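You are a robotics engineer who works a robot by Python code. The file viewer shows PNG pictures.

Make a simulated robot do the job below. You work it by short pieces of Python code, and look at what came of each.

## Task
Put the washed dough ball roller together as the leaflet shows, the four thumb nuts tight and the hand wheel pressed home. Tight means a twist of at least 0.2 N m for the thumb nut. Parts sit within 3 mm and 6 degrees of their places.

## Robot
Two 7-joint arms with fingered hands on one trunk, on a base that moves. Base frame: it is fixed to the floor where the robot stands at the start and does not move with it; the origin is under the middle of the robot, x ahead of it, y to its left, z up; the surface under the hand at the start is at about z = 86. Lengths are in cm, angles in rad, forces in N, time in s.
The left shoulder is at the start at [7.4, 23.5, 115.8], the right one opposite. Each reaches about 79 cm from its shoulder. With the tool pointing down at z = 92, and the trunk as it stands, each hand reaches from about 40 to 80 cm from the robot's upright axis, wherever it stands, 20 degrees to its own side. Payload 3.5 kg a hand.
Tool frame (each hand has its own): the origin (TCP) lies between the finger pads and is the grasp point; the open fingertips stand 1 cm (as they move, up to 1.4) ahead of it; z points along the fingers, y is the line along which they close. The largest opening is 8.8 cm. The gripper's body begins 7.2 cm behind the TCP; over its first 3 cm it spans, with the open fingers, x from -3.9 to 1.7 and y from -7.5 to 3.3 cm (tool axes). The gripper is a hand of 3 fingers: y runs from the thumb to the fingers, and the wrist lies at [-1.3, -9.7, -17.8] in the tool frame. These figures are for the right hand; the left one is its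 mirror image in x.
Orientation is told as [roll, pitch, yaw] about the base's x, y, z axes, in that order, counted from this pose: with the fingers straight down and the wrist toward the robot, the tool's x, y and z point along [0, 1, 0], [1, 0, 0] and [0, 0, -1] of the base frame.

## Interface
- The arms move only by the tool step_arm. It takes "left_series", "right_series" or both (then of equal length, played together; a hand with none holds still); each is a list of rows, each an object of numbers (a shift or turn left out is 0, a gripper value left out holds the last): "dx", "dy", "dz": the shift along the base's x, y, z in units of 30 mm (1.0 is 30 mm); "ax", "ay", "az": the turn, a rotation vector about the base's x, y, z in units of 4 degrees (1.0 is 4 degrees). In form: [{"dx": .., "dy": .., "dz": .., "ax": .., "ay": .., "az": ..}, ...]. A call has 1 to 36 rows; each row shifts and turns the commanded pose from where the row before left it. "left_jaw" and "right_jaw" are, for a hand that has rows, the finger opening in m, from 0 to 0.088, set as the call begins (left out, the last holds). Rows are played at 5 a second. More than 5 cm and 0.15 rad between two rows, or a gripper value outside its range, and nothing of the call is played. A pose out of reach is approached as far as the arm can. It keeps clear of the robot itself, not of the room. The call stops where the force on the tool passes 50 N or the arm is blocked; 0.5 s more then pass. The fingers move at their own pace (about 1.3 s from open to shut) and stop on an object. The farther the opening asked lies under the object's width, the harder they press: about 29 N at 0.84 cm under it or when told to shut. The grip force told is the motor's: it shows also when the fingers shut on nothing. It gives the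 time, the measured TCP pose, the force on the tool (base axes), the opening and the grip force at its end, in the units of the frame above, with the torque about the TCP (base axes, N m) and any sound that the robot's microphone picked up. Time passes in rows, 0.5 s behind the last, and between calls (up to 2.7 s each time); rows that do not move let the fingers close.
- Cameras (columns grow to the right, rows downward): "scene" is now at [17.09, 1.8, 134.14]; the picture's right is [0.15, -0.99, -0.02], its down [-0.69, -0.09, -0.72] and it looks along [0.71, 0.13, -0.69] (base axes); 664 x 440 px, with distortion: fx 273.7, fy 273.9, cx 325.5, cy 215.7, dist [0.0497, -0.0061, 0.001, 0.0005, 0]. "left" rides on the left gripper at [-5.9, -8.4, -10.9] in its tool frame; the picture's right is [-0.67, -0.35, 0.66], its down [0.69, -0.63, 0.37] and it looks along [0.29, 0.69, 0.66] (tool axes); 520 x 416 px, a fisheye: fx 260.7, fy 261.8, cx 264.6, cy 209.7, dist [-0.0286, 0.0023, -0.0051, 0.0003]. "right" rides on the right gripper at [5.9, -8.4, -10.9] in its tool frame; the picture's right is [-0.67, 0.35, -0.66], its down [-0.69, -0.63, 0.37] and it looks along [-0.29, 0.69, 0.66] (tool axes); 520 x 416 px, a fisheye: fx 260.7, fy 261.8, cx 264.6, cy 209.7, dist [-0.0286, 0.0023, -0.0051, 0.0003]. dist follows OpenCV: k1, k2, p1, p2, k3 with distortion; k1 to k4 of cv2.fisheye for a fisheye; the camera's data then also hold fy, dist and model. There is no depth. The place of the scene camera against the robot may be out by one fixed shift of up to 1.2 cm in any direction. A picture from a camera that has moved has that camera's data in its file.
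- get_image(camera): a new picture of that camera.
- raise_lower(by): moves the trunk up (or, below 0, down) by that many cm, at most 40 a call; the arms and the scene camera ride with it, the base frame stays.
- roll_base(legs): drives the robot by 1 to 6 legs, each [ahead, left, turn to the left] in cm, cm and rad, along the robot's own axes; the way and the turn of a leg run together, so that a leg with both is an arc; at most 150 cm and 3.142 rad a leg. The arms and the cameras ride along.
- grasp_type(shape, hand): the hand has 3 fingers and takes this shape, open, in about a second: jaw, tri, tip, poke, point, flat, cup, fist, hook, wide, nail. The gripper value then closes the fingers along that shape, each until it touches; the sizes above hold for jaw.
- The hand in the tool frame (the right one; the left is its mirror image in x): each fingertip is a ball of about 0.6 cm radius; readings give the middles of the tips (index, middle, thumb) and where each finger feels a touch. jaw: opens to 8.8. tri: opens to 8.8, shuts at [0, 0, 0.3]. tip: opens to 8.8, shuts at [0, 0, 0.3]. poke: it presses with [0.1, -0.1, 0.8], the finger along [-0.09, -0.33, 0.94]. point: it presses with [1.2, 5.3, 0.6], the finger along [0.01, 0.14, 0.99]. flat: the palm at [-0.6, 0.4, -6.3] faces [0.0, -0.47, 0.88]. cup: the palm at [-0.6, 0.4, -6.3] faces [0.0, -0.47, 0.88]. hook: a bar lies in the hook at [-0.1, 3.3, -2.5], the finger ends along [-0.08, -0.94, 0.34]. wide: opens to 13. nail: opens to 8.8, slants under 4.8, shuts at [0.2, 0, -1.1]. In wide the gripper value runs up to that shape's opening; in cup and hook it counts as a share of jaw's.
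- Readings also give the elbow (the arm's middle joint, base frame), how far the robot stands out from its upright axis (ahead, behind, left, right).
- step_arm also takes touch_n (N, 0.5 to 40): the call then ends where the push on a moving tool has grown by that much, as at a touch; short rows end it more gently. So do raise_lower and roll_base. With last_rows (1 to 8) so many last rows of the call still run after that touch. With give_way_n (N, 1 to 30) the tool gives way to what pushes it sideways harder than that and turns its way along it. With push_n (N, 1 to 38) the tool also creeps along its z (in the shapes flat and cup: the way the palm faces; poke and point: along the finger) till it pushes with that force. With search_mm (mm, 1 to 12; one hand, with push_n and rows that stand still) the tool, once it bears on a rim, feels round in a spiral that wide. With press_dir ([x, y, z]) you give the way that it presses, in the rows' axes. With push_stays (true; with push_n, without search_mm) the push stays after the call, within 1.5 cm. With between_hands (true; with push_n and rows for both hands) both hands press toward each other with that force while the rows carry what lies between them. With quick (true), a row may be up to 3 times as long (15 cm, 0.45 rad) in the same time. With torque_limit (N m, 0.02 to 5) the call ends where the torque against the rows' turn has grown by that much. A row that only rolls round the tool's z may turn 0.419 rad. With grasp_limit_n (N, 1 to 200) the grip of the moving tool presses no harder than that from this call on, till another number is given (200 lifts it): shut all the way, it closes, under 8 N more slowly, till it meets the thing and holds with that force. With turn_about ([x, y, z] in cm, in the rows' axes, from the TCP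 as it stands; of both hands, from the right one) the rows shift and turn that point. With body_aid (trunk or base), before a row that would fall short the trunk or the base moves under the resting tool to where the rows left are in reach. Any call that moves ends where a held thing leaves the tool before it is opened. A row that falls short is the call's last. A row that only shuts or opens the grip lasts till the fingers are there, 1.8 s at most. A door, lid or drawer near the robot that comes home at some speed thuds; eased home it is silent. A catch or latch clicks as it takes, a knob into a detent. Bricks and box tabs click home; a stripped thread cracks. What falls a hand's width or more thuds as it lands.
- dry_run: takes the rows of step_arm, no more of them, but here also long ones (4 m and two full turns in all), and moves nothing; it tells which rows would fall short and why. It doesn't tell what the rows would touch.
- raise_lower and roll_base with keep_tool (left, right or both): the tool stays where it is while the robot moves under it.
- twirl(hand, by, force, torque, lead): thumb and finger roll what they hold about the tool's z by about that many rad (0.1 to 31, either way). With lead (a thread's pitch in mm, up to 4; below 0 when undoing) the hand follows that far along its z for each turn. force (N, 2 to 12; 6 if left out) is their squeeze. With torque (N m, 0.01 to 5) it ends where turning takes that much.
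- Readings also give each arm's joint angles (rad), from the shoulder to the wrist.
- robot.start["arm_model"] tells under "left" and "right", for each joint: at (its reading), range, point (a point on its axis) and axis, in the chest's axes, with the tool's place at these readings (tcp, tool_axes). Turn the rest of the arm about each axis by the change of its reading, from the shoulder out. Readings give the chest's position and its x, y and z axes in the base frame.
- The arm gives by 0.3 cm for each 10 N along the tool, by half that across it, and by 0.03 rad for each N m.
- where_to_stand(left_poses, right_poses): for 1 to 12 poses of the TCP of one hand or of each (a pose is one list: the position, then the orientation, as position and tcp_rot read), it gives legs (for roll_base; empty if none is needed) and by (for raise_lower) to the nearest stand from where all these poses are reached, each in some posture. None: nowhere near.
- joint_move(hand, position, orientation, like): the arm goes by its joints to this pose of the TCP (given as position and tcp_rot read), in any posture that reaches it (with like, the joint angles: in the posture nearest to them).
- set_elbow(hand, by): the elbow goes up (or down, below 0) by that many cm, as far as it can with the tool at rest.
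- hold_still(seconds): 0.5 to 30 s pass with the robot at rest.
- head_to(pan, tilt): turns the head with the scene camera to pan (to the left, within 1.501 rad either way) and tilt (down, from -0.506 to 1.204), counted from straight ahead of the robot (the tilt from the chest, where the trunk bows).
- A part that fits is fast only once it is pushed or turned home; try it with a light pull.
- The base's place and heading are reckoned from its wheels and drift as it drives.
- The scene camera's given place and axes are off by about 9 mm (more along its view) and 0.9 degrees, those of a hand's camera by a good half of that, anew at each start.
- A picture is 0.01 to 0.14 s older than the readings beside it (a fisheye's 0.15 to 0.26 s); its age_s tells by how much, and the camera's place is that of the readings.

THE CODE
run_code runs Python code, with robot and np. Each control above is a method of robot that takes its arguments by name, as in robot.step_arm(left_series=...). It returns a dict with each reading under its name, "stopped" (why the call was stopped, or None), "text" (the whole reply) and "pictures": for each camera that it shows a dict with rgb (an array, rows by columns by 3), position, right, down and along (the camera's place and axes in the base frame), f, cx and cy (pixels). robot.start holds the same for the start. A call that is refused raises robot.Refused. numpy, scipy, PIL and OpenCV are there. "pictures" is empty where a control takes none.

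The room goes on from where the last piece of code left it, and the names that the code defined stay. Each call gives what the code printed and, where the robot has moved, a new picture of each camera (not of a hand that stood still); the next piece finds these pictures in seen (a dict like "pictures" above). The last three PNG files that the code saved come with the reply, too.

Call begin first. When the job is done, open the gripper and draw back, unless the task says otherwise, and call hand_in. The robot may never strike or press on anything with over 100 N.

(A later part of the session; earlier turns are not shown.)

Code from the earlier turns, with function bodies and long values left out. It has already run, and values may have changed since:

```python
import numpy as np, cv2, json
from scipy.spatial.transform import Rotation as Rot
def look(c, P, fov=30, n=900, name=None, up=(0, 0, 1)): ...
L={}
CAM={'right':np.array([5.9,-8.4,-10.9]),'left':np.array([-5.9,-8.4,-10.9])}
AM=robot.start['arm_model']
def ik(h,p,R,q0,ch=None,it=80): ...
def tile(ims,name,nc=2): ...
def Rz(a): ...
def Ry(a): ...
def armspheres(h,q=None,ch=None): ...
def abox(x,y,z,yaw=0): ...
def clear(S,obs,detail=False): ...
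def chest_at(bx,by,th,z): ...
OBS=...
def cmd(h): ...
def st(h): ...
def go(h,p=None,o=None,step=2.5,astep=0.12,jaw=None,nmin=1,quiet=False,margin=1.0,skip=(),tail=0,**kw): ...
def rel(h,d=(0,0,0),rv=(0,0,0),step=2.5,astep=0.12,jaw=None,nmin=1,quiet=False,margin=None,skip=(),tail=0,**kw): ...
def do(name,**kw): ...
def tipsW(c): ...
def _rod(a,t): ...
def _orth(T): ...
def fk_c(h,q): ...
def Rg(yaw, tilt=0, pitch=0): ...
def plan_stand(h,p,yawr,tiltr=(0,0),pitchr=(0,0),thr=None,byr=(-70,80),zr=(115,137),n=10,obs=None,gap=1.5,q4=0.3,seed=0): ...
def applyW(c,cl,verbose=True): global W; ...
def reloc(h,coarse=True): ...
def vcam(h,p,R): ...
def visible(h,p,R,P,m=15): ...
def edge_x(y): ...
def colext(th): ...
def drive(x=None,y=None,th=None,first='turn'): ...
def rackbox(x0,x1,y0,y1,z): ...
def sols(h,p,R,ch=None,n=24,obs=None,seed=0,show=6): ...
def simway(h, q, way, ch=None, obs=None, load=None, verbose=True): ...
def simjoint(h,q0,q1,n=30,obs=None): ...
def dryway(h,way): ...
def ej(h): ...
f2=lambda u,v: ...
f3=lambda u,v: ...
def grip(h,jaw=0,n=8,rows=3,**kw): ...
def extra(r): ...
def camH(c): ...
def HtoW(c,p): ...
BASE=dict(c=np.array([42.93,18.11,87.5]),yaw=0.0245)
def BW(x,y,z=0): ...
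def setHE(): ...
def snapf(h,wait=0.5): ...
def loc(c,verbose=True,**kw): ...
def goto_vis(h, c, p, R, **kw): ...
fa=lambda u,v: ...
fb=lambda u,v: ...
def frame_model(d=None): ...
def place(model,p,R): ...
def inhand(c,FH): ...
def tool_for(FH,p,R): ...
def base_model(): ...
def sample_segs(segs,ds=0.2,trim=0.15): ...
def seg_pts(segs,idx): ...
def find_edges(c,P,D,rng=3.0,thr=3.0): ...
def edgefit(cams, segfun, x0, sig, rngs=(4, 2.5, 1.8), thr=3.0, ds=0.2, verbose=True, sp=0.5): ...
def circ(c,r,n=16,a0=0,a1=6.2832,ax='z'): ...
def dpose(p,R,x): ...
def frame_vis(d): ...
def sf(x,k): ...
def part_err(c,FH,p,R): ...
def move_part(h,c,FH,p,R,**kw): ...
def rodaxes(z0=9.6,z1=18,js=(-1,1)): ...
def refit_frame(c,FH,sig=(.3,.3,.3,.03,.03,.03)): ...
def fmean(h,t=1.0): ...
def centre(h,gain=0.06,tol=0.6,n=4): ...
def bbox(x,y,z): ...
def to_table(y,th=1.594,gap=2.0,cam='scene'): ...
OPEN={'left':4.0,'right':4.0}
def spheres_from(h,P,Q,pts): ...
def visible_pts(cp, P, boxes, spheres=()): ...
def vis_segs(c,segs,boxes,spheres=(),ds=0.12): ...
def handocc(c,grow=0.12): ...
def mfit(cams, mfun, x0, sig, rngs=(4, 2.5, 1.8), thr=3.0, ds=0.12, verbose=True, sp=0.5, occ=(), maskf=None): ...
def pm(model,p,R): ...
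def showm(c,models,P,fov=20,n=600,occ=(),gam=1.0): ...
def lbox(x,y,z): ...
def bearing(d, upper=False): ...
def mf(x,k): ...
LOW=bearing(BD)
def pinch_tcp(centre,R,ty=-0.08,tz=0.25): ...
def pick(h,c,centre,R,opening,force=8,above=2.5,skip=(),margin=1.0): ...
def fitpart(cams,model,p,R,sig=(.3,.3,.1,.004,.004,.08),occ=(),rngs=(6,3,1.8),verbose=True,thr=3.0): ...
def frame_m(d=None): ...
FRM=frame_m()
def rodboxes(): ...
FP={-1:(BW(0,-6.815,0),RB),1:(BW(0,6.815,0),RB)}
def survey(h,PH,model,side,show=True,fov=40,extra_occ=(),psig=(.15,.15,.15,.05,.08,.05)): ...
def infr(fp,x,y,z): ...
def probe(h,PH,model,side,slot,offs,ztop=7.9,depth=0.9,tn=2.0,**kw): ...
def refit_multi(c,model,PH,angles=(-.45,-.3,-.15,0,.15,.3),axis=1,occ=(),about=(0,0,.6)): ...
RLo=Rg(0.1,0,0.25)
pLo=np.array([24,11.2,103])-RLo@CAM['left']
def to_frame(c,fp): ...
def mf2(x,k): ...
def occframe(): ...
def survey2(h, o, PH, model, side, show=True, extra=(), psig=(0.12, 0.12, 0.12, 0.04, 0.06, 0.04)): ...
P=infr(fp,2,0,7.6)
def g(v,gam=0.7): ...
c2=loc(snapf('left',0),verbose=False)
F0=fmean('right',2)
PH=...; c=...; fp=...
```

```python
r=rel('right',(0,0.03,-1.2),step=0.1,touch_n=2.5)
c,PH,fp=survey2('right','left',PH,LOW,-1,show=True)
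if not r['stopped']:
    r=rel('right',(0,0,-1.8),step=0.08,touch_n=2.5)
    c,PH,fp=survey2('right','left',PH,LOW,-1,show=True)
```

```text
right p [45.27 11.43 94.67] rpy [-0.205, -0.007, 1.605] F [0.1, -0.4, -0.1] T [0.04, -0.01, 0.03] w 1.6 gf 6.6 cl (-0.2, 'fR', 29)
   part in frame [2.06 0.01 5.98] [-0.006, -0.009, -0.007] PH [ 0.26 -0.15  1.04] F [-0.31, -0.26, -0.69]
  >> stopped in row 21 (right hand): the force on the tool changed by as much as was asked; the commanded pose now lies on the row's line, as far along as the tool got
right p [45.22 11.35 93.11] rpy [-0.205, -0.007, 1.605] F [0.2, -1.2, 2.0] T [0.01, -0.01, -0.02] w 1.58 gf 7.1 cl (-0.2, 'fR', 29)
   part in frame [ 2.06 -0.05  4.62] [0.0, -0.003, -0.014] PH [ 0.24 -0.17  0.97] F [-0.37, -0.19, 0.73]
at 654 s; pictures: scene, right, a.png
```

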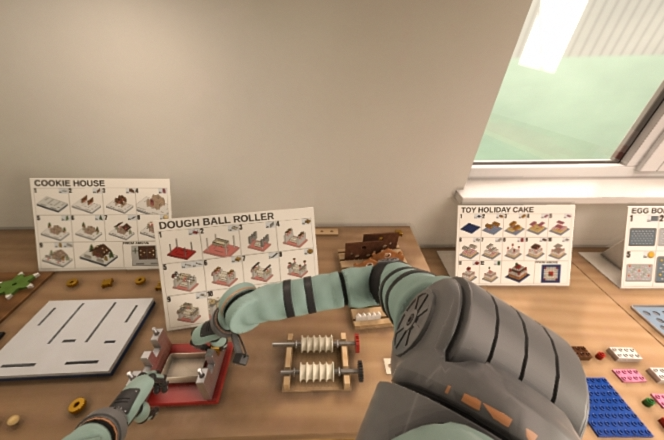

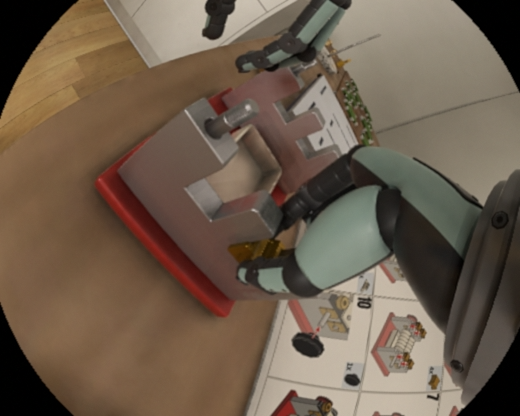

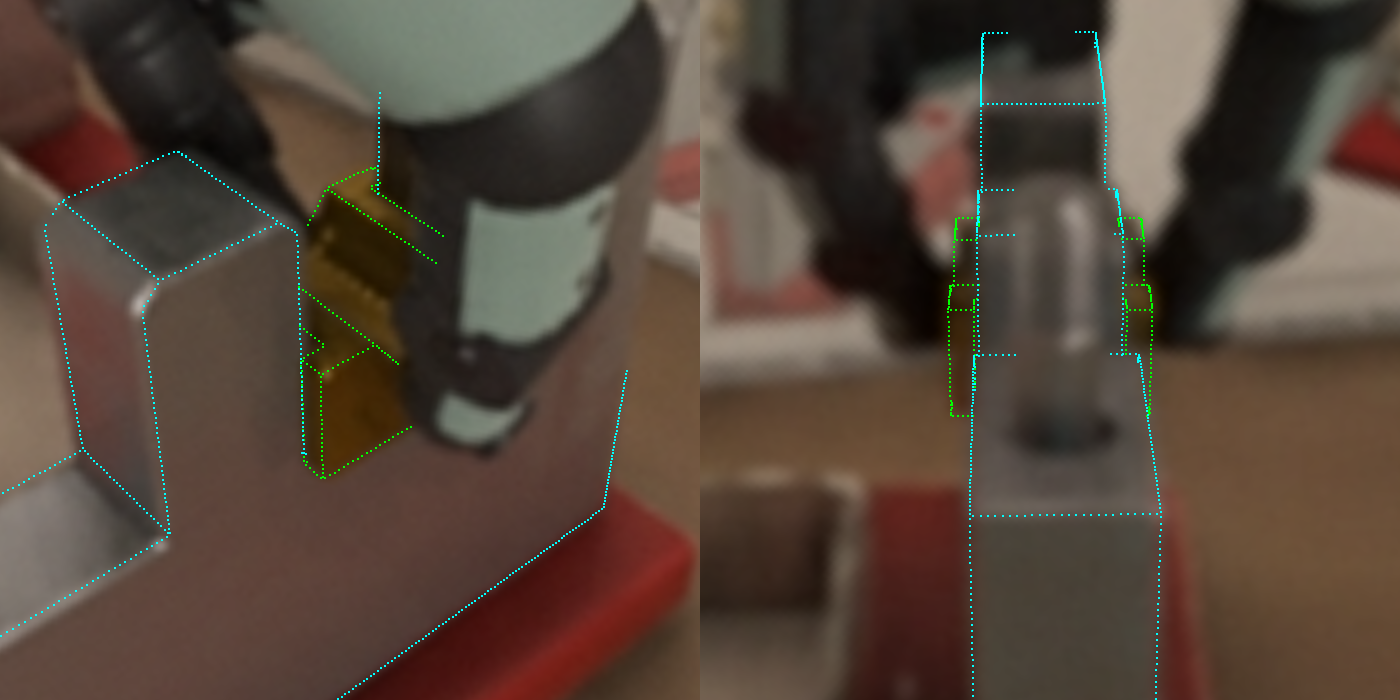

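```python
rel('right',jaw=3.3,nmin=4); OPEN['right']=3.3
rel('right',(0,0,7),step=0.7,touch_n=4)
c=loc(snapf('right'),verbose=False)
pB=fitpart([c],LOW,infr(FP[-1],2.0,0,4.56),FP[-1][1],sig=(.1,.1,.1,.02,.02,.02),occ=pm(FRM,*FP[-1])[1]+rodboxes(),rngs=(3,2,1.8))
showm(c,[pm(LOW,*pB),pm(FRM,*FP[-1])],infr(FP[-1],1,0,6),30,900,occ=rodboxes()).save('a.png')
go('left',pLo+[-5,2,12],RLo)
```

```text
right p [45.31 11.42 93.03] rpy [-0.205, -0.007, 1.605] F [-0.1, -0.08, 0.25] T [-0.02, -0.02, 0.0] w 3.17 gf 0.1 cl (-0.2, 'fR', 29)
right p [ 45.24  11.49 100.1 ] rpy [-0.205, -0.009, 1.605] F [0.0, 0.5, -0.1] T [0.01, 0.01, 0.01] w 3.17 gf 0.1 cl (3.8, 'FR', 29)
mfit n 155 of 164 med|r| 0.23 x [0.042, -0.032, 0.013, -0.001, 0.003, -0.002]
left p [ 29.13  20.1  106.65] rpy [-0.001, -0.249, 0.097] F [-0.1, 0.5, -0.1] T [-0.03, 0.03, 0.02] w 1.83 gf 0.1 cl (12.1, 'NL', 29)
at 662 s; pictures: scene, right, left, a.png
```

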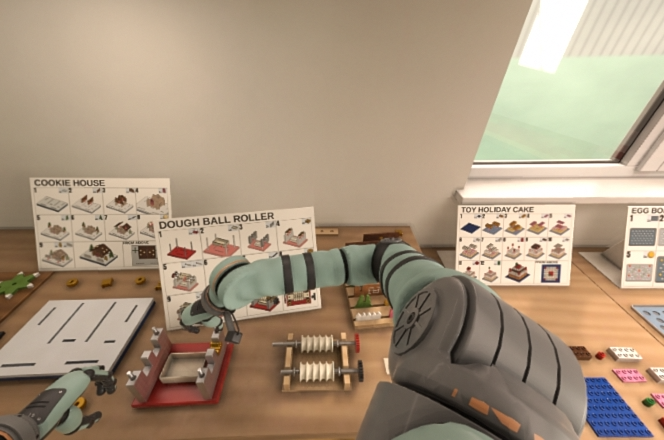

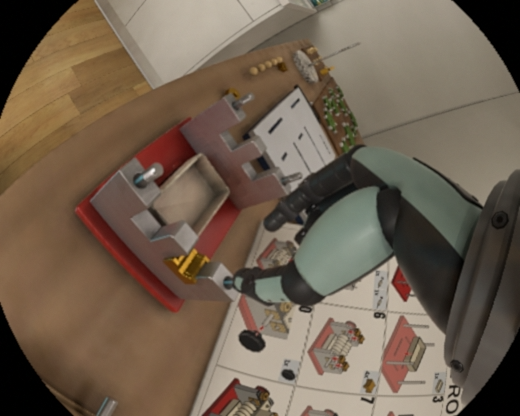

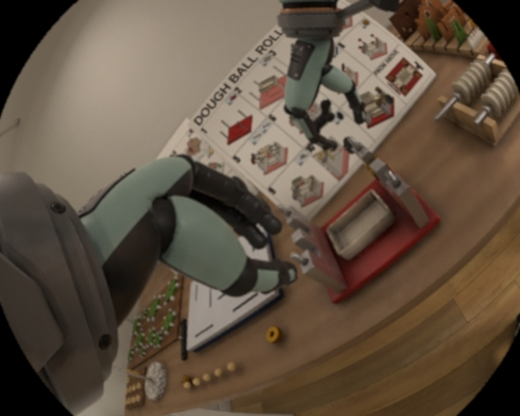

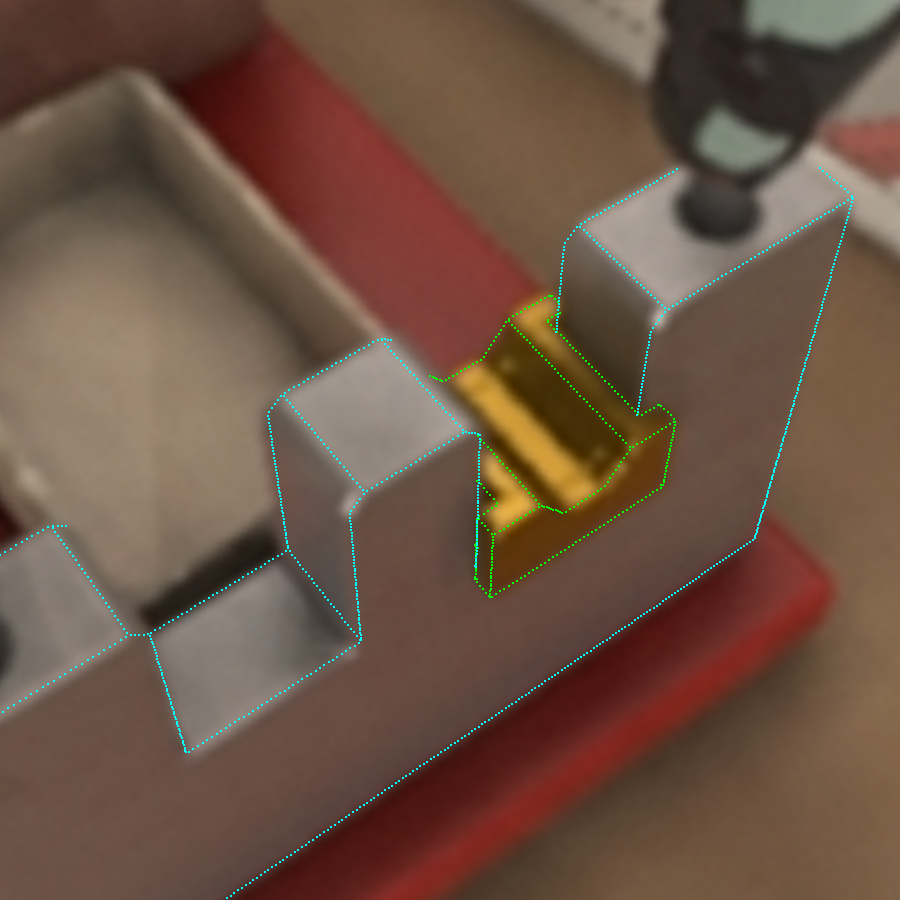

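```python
def bw(x,y,z):
    b=L['base']; return np.array([b[0],b[1],0])+Rz(b[2])@np.array([x,y,z],float)
def home(h,x=42,y=20,z=120,dyaw=0.0,check=False,up=True):
    sg=-1 if h=='right' else 1; p=bw(x,sg*y,z); R=Rg(L['base'][2]+dyaw); p0,R0_=cmd(h)
    way=([(np.r_[p0[:2],max(p0[2],min(z,112))],R0_)] if up else [])+[(p,R)]
    if check: return dryway(h,way)
    for a,b in way: go(h,a,b,step=3.5,quiet=True)
    st(h); ej(h)
home('right',check=True); home('left',check=True)
print(AM['left']['range'])
```

```text
6 ['every row is in reach']
   [ 45.25  11.4  112.  ] (5.3, 'FR', 29) err 0.0 q [ 0.64  1.12 -0.6   2.08  1.33 -1.41  0.7 ]
   [ 39.42  10.29 120.  ] (16.0, 'FR', 29) err 0.0 q [ 0.97  1.14 -0.71  2.29  1.62 -1.97  1.85]
6 ['every row is in reach']
   [ 29.18  20.14 112.  ] (13.3, 'NL', 29) err 0.0 q [ 1.54  0.69 -1.63  1.88  0.84 -0.69  1.36]
   [  5.65  31.73 120.  ] (17.5, 'NL', 29) err 0.0 q [ 1.78  1.35 -1.71  2.3   1.45 -1.3   1.86]
[[-1.15192, 2.96706], [-0.40143, 2.56563], [-2.56563, 2.56563], [0.03491, 2.51327], [-2.86234, 2.86234], [-2.86234, 2.86234], [-3.00197, 3.00197]]
at 662 s; pictures: scene
```

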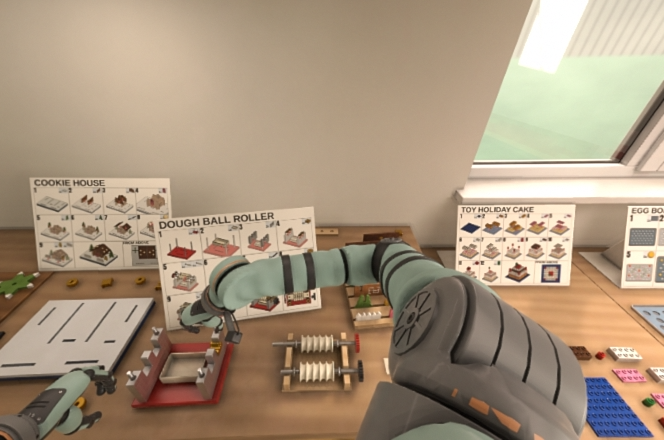

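```python
home('right',x=45); home('left',x=45)
OBS['board']=abox((44,63.5),(35,67),(86,88.5)); OBS['star']=abox((39,43),(86,90),(86,106))
for b,z in (((0,48,-1.0),134),((5,50,-1.0),130),((8,55,-1.0),130)):
    ch=chest_at(*b,z); print(b,z)
    q0=np.array([0.51,1.03,-0.61,2.04,1.16,-1.33,0.64])
    for nm,p,R in (('B1',(68.4,36.9,87.2),Rg(-1.57)),('LF',BW(2,6.8,5.5),Rg(-1.546)),('RN',BW(-2,-6.8,5.5),Rg(-1.546)),('B2',(69.7,54,87.2),Rg(-1.57)),('B3',(35.5,67,87.2),Rg(-1.0))):
        q,e=ik('left',p,R,q0,ch); print('  ',nm,round(e,3),q,clear(armspheres('left',q,ch),OBS))
```

```text
right p [ 41.19  12.82 120.  ] rpy [-0.004, -0.003, 1.008] F [-0.2, 0.3, -0.3] T [-0.04, 0.0, -0.01] w 3.19 gf 0.1 cl (22.8, 'NR', 30)
   q [0.986, 1.1, -0.724, 2.175, 1.573, -1.916, 1.744] elbow [ 51.   -20.03 130.58]
left p [  7.35  34.14 120.19] rpy [-0.006, 0.0, 1.004] F [-0.1, 0.0, -0.2] T [0.0, 0.0, 0.03] w 1.83 gf 0.1 cl (38.0, 'NL', 29)
   q [1.784, 1.299, -1.73, 2.19, 1.45, -1.246, 1.794] elbow [-26.47  27.68 146.42]
(0, 48, -1.0) 134
   B1 0.001 [ 0.52  0.87 -0.52  0.56  2.19 -1.04 -1.13] (3.8, 'board', 27)
   LF 0.0 [ 0.32  0.91 -0.66  1.74  1.09 -0.93  0.36] (0.8, 'fL', 29)
   RN 0.001 [ 0.64  0.56 -0.76  1.35  1.03 -1.    0.4 ] (0.8, 'fR', 29)
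   B2 0.0 [ 0.21  1.04 -0.35  0.56  2.46 -1.22 -1.37] (5.0, 'board', 27)
   B3 0.0 [-1.12  1.1  -0.3   2.05 -1.03 -0.35  2.06] (5.7, 'board', 27)
(5, 50, -1.0) 130
   B1 0.0 [ 0.34  1.08 -0.58  1.16  1.99 -0.83 -0.71] (3.8, 'board', 27)
   LF 0.0 [ 0.37  0.87 -0.67  1.93  1.02 -1.14  0.62] (0.8, 'fL', 29)
   RN 0.0 [ 0.7   0.52 -0.78  1.49  0.98 -1.18  0.63] (0.8, 'fR', 29)
   B2 0.0 [-0.11  1.25 -0.32  1.2   2.39 -0.89 -1.14] (5.0, 'board', 27)
   B3 0.0 [-1.05 -0.34  0.62  2.28  1.45 -1.29 -0.84] (5.7, 'board', 27)
(8, 55, -1.0) 130
   B1 0.0 [ 0.42  1.03 -0.66  1.22  1.81 -0.78 -0.51] (3.8, 'board', 27)
   LF 0.0 [ 0.49  0.73 -0.74  1.83  0.97 -1.22  0.7 ] (0.8, 'fL', 29)
   RN 0.0 [ 0.81  0.37 -0.81  1.29  0.95 -1.15  0.63] (0.8, 'fR', 29)
   B2 0.0 [-0.05  1.28 -0.43  1.37  2.23 -0.72 -0.97] (5.0, 'board', 27)
   B3 0.0 [-1.12  0.98 -0.43  2.37 -0.55 -0.66  1.51] (5.1, 'star', 15)
at 667 s; pictures: scene, right, left
```

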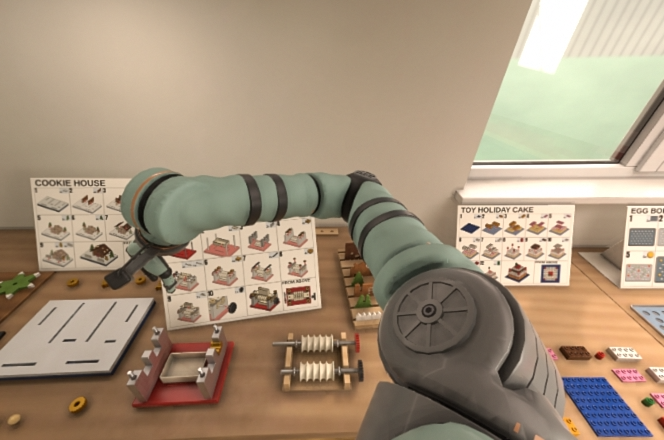

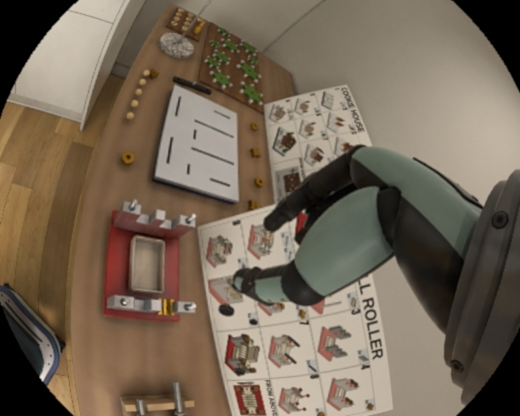

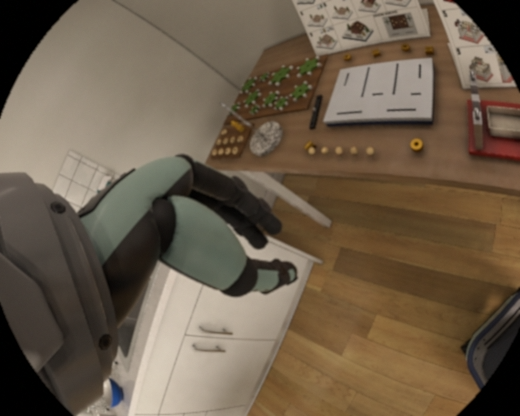

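```python
drive(2,50,0.0)
do('head_to',pan=0.8,tilt=0.75)
drive(5,50,-1.0)
reloc('left')
do('raise_lower',by=-4); print(L['chest position']); st('left'); st('right')
```

```text
base [ 0.75 50.12  0.01] gap 13.2 None
base [ 5.13 50.57 -0.98] gap 4.3 None
reloc left n 125 rms 0.25 [ 0.35 -0.89 -0.  ] [ 0.06  0.12 -1.81]
W [-0.7716, 0.1766, -0.0356] base [ 6.16 50.67 -1.01]
[  4.95  52.09 130.05]
left p [ 47.1   23.01 116.06] rpy [0.0, -0.002, -1.004] F [0.6, 0.3, 0.0] T [-0.03, 0.01, -0.01] w 1.83 gf 0.1 cl (14.9, 'gusL', 29)
right p [ 13.39   1.36 116.13] rpy [-0.007, -0.001, -0.998] F [0.1, 0.3, 0.0] T [-0.02, 0.01, 0.02] w 3.19 gf 0.0 cl (31.6, 'NR', 29)
at 681 s; pictures: scene, right, left
```

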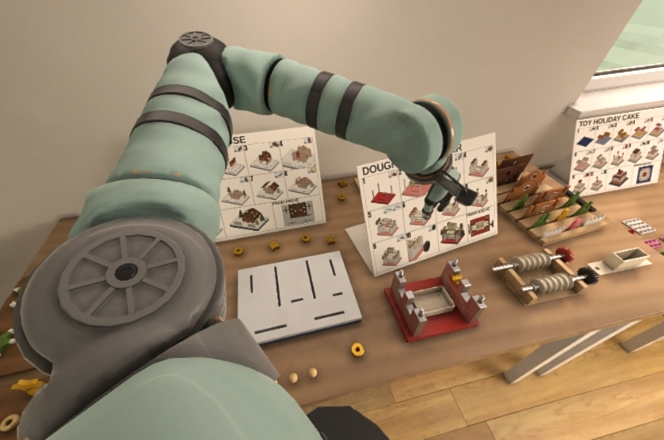

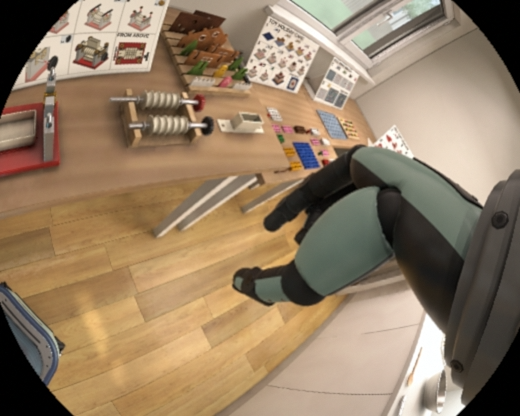

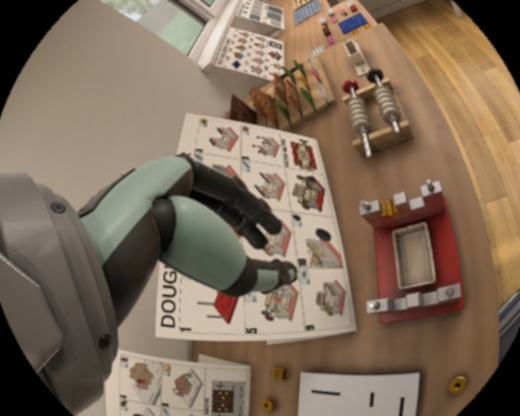

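```python
RB1=Rg(-1.57)
dryway('left',[((55,40,110),Rg(-1.3)),((68.4,39,100),RB1),((68.4,36.9,92),RB1),((68.4,36.9,87.2),RB1)])
print({k:(np.round(v[0],1),np.round(v[2],1)) for k,v in OBS.items() if k in('gusL','leaf','leaf2')})
```

```text
10 ['every row is in reach']
   [ 55  40 110] (11.4, 'gusL', 29) err 0.0 q [ 1.13  1.98 -1.46  2.36  1.37 -0.61  0.77]
   [ 68.4  39.  100. ] (4.1, 'leaf', 23) err 0.0 q [ 0.9   1.64 -1.44  1.6   2.49 -0.53 -0.8 ]
   [68.4 36.9 92. ] (4.5, 'leaf', 23) err 0.0 q [ 0.79  1.42 -1.41  1.41  2.51 -0.44 -0.94]
   [68.4 36.9 87.2] (3.8, 'board', 27) err 0.0 q [ 0.69  1.3  -1.34  1.27  2.56 -0.44 -1.07]
{'leaf': (array([64.6,  8.8, 99.5]), array([21. , 15. ,  0.2])), 'leaf2': (array([83.6, 57.6, 99.5]), array([21.3, 15.3,  0.2])), 'gusL': (array([65.9, 22.8, 97. ]), array([ 4.6,  0.8, 11. ]))}
at 681 s; pictures: scene
```

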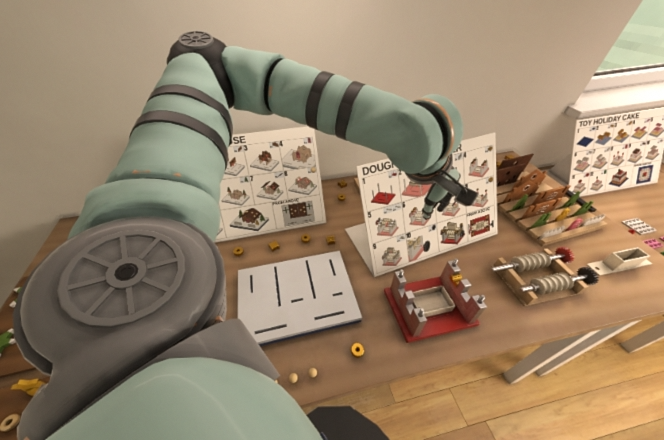

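```python
OPEN['left']=3.8
go('left',(55,40,110),Rg(-1.3),jaw=3.8,quiet=True); go('left',(70,39,96),RB1); ej('left')
c1=loc(snapf('left'))
go('left',(68.4,36.9,90.3),RB1,step=1.2); ej('left')
c2=loc(snapf('left'))
ZT=86.07
pB,RBp=fitpart([c1,c2],LOW,np.array([68.4,36.9,ZT]),Rz(0),rngs=(8,5,3,1.8))
print(pB,Rot.from_matrix(RBp).as_rotvec())
tile([showm(k,[pm(LOW,pB,RBp)],pB,22,700,gam=0.8) for k in(c1,c2)],'a.png')
```

```text
left p [69.93 38.82 95.94] rpy [-0.003, 0.002, -1.565] F [1.1, -1.0, 0.4] T [0.0, -0.02, 0.0] w 3.6 gf 0.1 cl (6.3, 'leaf', 23)
   q [0.757, 1.518, -1.319, 1.45, 2.515, -0.543, -0.89] elbow [ 57.22  68.06 130.22]
locate: few points 0
left p [68.25 36.82 90.33] rpy [-0.005, 0.001, -1.575] F [0.3, -0.1, 0.0] T [-0.03, -0.05, -0.03] w 3.6 gf 0.1 cl (4.2, 'board', 29)
   q [0.703, 1.365, -1.312, 1.358, 2.452, -0.468, -0.925] elbow [ 57.07  65.86 125.96]
locate: few points 0
mfit n 383 of 446 med|r| 0.28 x [0.074, 0.168, 0.007, 0.0, -0.0, -0.017]
[68.47 37.07 86.08] [ 0.   -0.   -0.02]
at 690 s; pictures: scene, left, a.png
```

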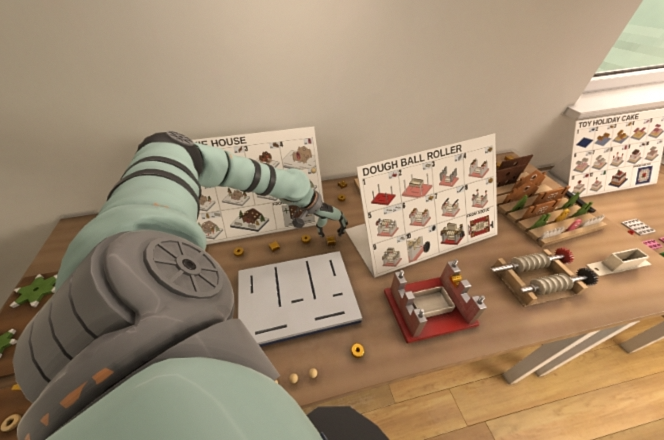

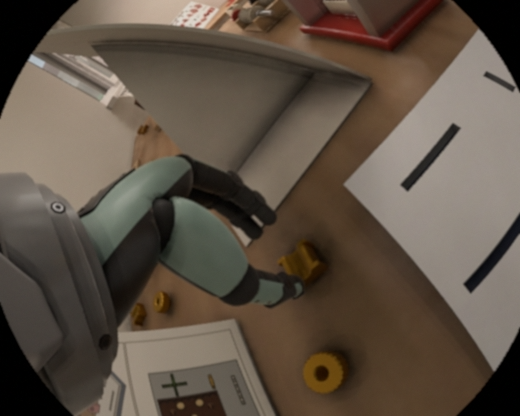

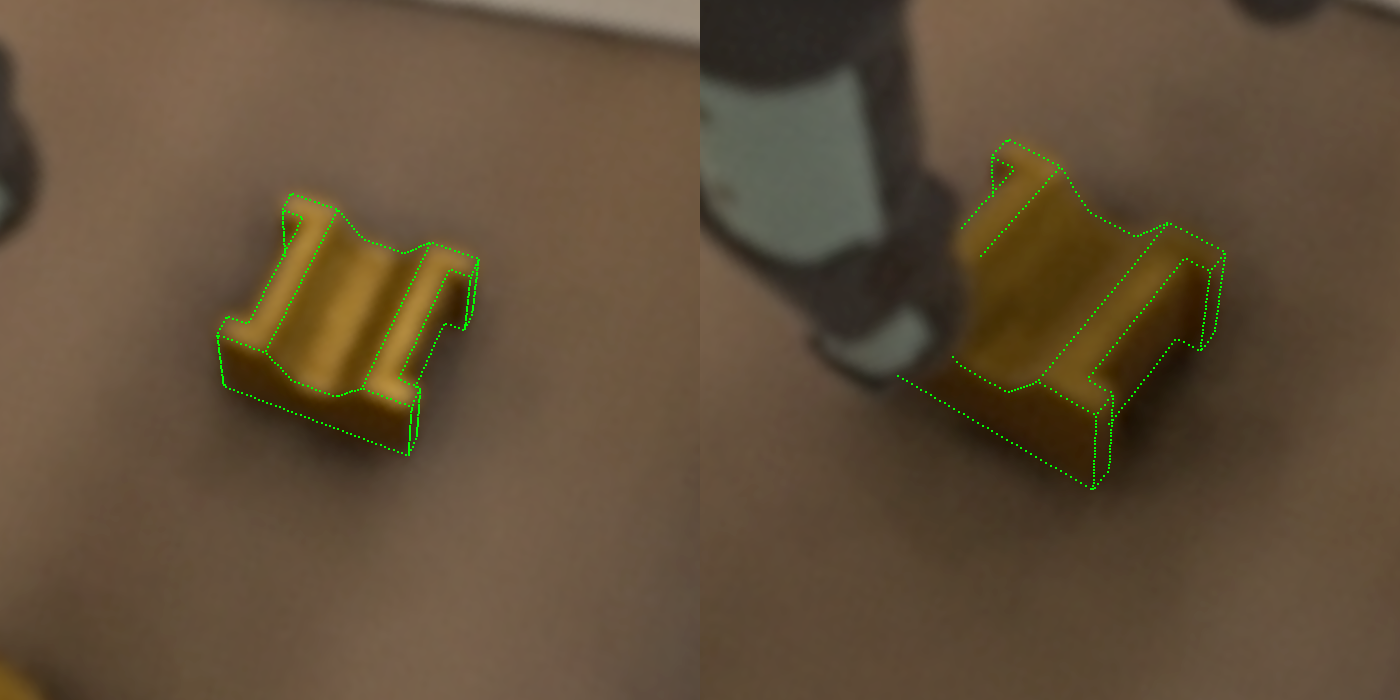

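```python
print(L['left_shape'],L['left_fingertips'])
yawB=Rot.from_matrix(RBp).as_rotvec()[2]
res=pick('left',c2,pB+[0,0,0.82],Rg(-np.pi/2+yawB),3.8,force=10,above=2.0)
pre,post=res
tile([look(pre,pB,30,700),look(post,pB,30,700)],'a.png')
```

```text
tri [[-0.8, 2.46, 0.28], [0.65, 2.54, 0.3], [-0.01, -2.63, 0.32]]
left p [68.45 37.05 87.11] rpy [0.002, 0.002, -1.582] F [-0.2, 0.2, 0.0] T [-0.04, 0.0, -0.02] w 3.6 gf 0.0 cl (3.5, 'board', 29)
left p [68.48 37.02 87.1 ] rpy [0.002, 0.002, -1.582] F [0.17, 0.04, -0.09] T [0.02, -0.03, -0.02] w 2.1 gf 9.8 cl (3.6, 'board', 27)
   tips [[-0.65, 1.6, 0.34], [0.66, 1.61, 0.27], [0.02, -1.49, 0.13]] ['left_touch: [[-0.68, 1.25, 0.31], [0.66, 1.28, 0.29], [-0.04, -1.13, 0.24]]']
at 696 s; pictures: scene, left, a.png
```

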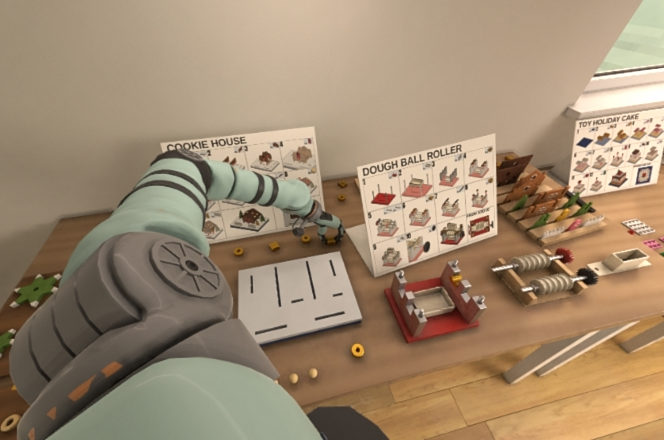

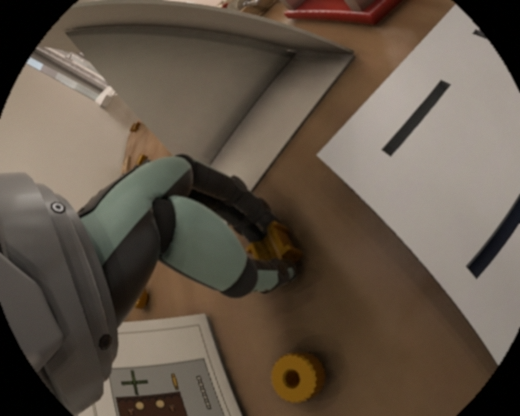

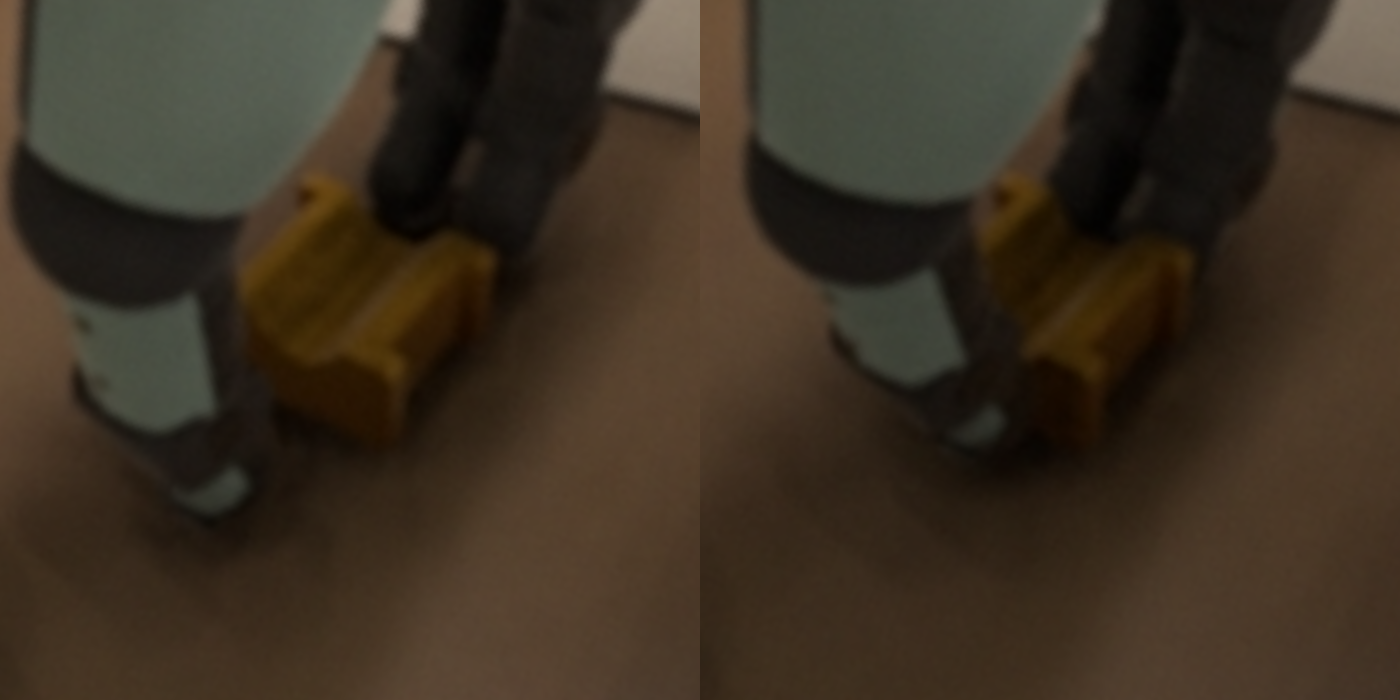

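```python
p1,R1=fitpart([post],LOW,pB,RBp,sig=(.15,.15,.02,.01,.01,.05),rngs=(4,2.5,1.8))
PHl=(post['R'].T@(p1-post['tcp']),post['R'].T@R1); print(PHl[0],Rot.from_matrix(R1).as_rotvec())
rel('left',(0,0,3),step=0.6); 
c=snapf('left'); p2,R2=fitpart([c],LOW,*inhand(c,PHl),sig=(.03,.03,.03,.05,.05,.05),rngs=(4,2.5,1.8))
showm(c,[pm(LOW,p2,R2)],p2,25,700,gam=0.7).save('a.png')
RI=Rg(-np.pi/2+BASE['yaw'])
dryway('left',[((68,38,97),RB1),((52,36,104),RB1),((42,14,104),RI),(BW(-2,-6.8,10),RI),(BW(-2,-6.8,5.6),RI)])
RRo=Rg(-0.1,0,0.25); pRo=np.array([24,11.0,103])-RRo@CAM['right']; print(pRo)
dryway('right',[(pRo+[-3,0,8],RRo),(pRo,RRo)])
```

```text
mfit n 121 of 167 med|r| 0.26 x [0.052, -0.03, 0.002, -0.0, -0.002, 0.013]
[ 0.05 -0.03  1.05] [-0. -0. -0.]
left p [68.5  37.09 90.22] rpy [0.003, 0.002, -1.582] F [0.0, 0.7, -0.9] T [0.01, -0.03, 0.02] w 2.1 gf 10.5 cl (4.1, 'board', 29)
mfit n 120 of 162 med|r| 0.46 x [0.012, -0.001, 0.009, -0.003, 0.026, -0.007]
13 ['every row is in reach']
   [68 38 97] (4.3, 'leaf', 23) err 0.0 q [ 0.79  1.55 -1.33  1.56  2.39 -0.5  -0.76]
   [ 52  36 104] (2.8, 'leaf', 23) err 0.0 q [ 1.1   1.73 -1.54  2.26  1.22 -0.5   0.63]
   [ 42  14 104] (6.4, 'FL', 29) err 0.0 q [ 1.31  0.95 -1.45  1.84  1.22 -0.95  1.13]
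   [41.1  11.26 97.4 ] (2.4, 'fR', 29) err 0.0 q [ 1.22  0.78 -1.48  1.64  1.08 -0.87  1.1 ]
   [41.1  11.26 93.  ] (0.9, 'fR', 29) err 0.0 q [ 1.14  0.72 -1.49  1.54  0.99 -0.8   1.09]
[34.19  4.05 94.52]
7 ['every row is in reach']
   [ 31.19   4.05 102.52] (9.5, 'NR', 29) err 0.0 q [ 0.99  0.74 -1.09  1.63  1.23 -0.74  0.39]
   [34.19  4.05 94.52] (5.6, 'fR', 29) err 0.0 q [ 0.94  0.56 -1.15  1.35  1.18 -0.57  0.21]
at 698 s; pictures: scene, left, a.png
```

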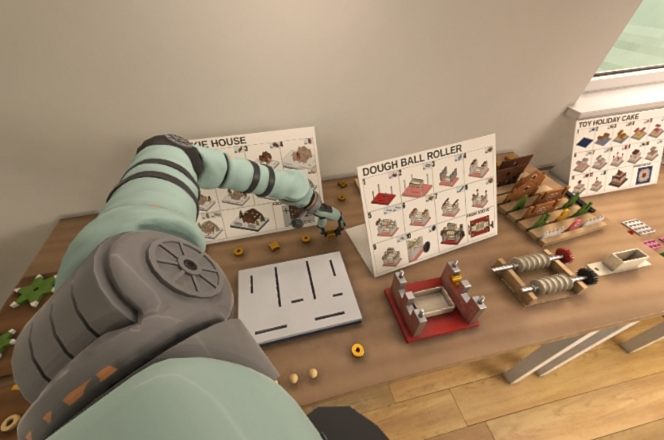

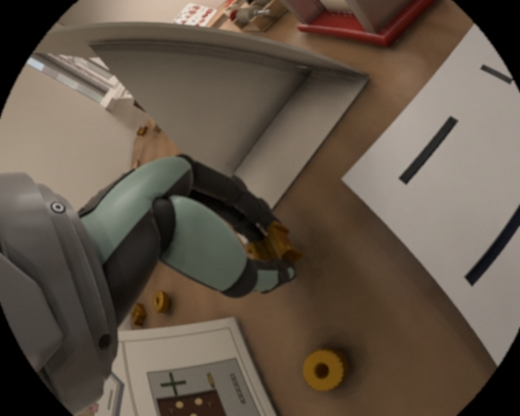

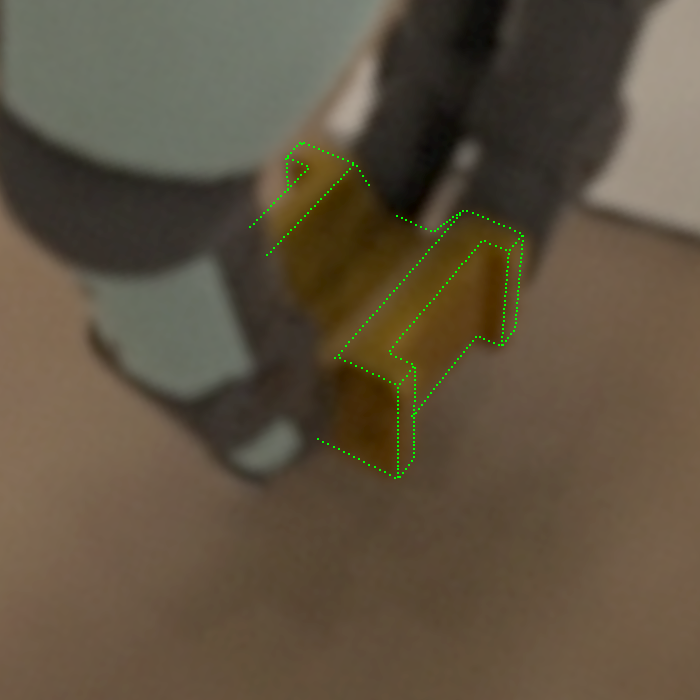

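```python
go('left',(68,40,97),RB1,quiet=True); go('left',(52,40,106),RB1,quiet=True); go('left',(42,20,106),RI,quiet=True); go('left',(41.1,11.3,100.5),RI)
pRo=np.array([22,10.8,103])-RRo@CAM['right']
go('right',pRo+[-3,0,8],RRo,jaw=2,quiet=True); go('right',pRo,RRo,step=1.5); OPEN['right']=2
c=loc(snapf('left'))
move_part('left',c,PHl,infr(FP[-1],-2.0,0,8.3),FP[-1][1],step=0.6,margin=0.0)
c,PHl,fp=survey2('left','right',PHl,LOW,-1)
```

```text
left p [ 41.16  11.11 100.59] rpy [0.003, -0.005, -1.545] F [-0.7, 0.8, 0.1] T [0.01, 0.01, 0.01] w 1.95 gf 10.4 cl (4.3, 'NR', 29)
right p [32.11  3.84 94.41] rpy [0.002, -0.249, -0.102] F [0.2, 0.0, -0.3] T [-0.01, 0.01, 0.02] w 2.12 gf 0.1 cl (6.2, 'fR', 29)
locate n 50 rms 0.17 dp [ 0.1  -0.19 -0.02] dr(deg) [ 0.15 -0.06  0.01]
left p [40.76 11.42 96.71] rpy [-0.003, -0.002, -1.552] F [-0.2, 0.2, -1.6] T [0.01, 0.01, -0.03] w 2.01 gf 10.3 cl (1.8, 'NR', 29)
   part in frame [-2.09  0.22  8.35] [0.002, 0.002, -0.004] PH [ 0.07 -0.06  1.07] F [-0.05, -0.28, -0.26]
at 713 s; pictures: scene, right, left, a.png
```

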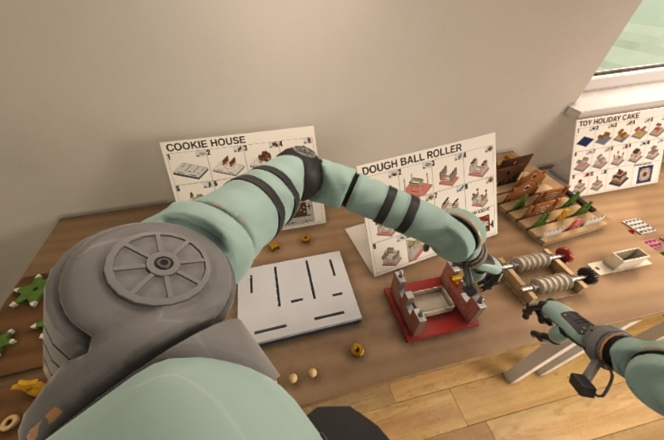

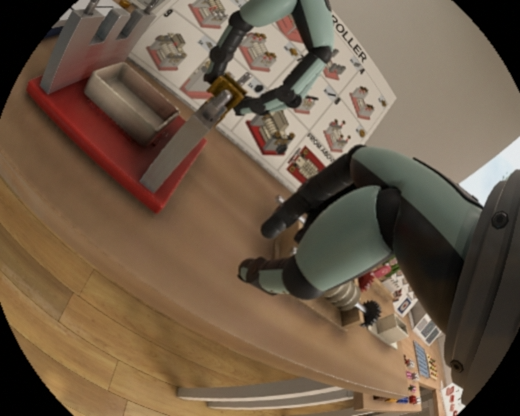

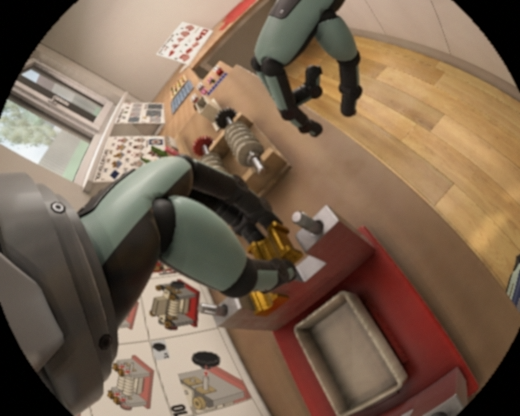

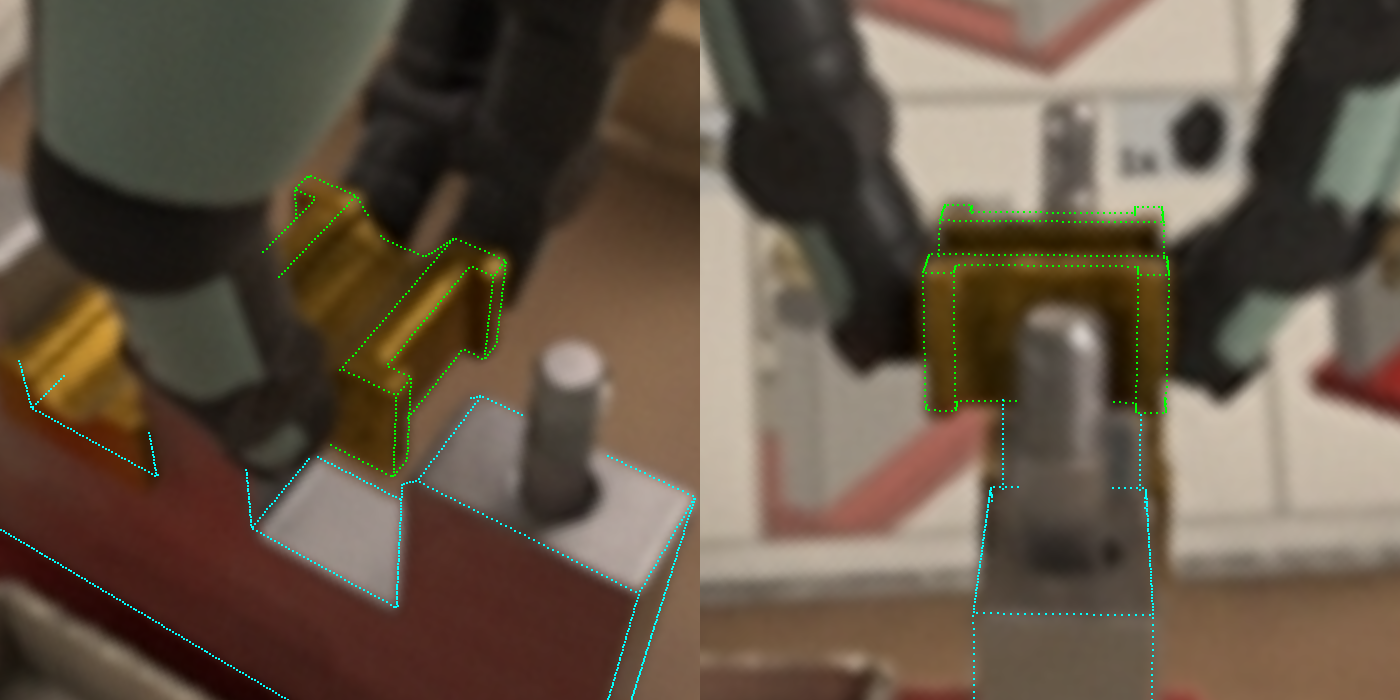

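```python
def align(h,o,c,PH,fp,model,side,slot,z=7.75,n=3,extra=(),flip=False):
    for i in range(n):
        Q=fp[1]@(Rz(np.pi) if (fp[1].T@inhand(c,PH)[1])[0,0]<0 else np.eye(3))
        move_part(h,c,PH,infr(fp,slot,0,z),Q,step=0.2,margin=None,quiet=True)
        c,PH,fp=survey2(h,o,PH,model,side,extra=extra)
        e=fp[1].T@(inhand(c,PH)[0]-fp[0])-[slot,0,z]
        if np.abs(e[:2]).max()<0.05: break
    return c,PH,fp
def feel_in(h,depth=0.6,ds=0.12,fmax=3.5,gain=0.03):
    F0=fmean(h,2); d=0; k=0
    while d<depth-1e-6 and k<14:
        k+=1; rel(h,(0,0,-ds),step=0.06,quiet=True); d+=ds
        f=fmean(h,1.2)-F0; print('  d %.2f'%d,'dF',f)
        if f[2]>fmax: print('blocked'); return False
        if np.linalg.norm(f[:2])>0.9: rel(h,np.r_[np.clip(f[:2]*gain,-.08,.08),0],quiet=True)
    return f[2]<1.2
c,PHl,fp=align('left','right',c,PHl,fp,LOW,-1,-2.0)
ok=feel_in('left')
c,PHl,fp=survey2('left','right',PHl,LOW,-1)
```

```text
part in frame [-2.07  0.03  7.69] [0.009, -0.004, -0.008] PH [ 0.1  -0.03  1.12] F [0.48, 0.21, -0.64]
   part in frame [-1.93  0.02  7.67] [-0.004, 0.015, 0.018] PH [ 0.09 -0.05  1.15] F [0.3, 0.24, -0.05]
   part in frame [-2.04  0.01  7.86] [0.004, 0.006, 0.005] PH [ 0.06 -0.07  1.09] F [-0.1, -0.16, -0.77]
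  d 0.12 dF [ 0.08 -0.12  0.14]
  d 0.24 dF [ 0.09 -0.14 -0.03]
  d 0.36 dF [-0.01 -0.11  0.06]
  d 0.48 dF [ 0.32 -0.01  0.17]
  d 0.60 dF [ 0.29 -0.17  0.43]
   part in frame [-2.1  -0.02  7.22] [0.003, -0.004, -0.0] PH [ 0.05 -0.07  1.12] F [0.01, 0.23, -0.77]
at 729 s; pictures: scene, left, a.png
```

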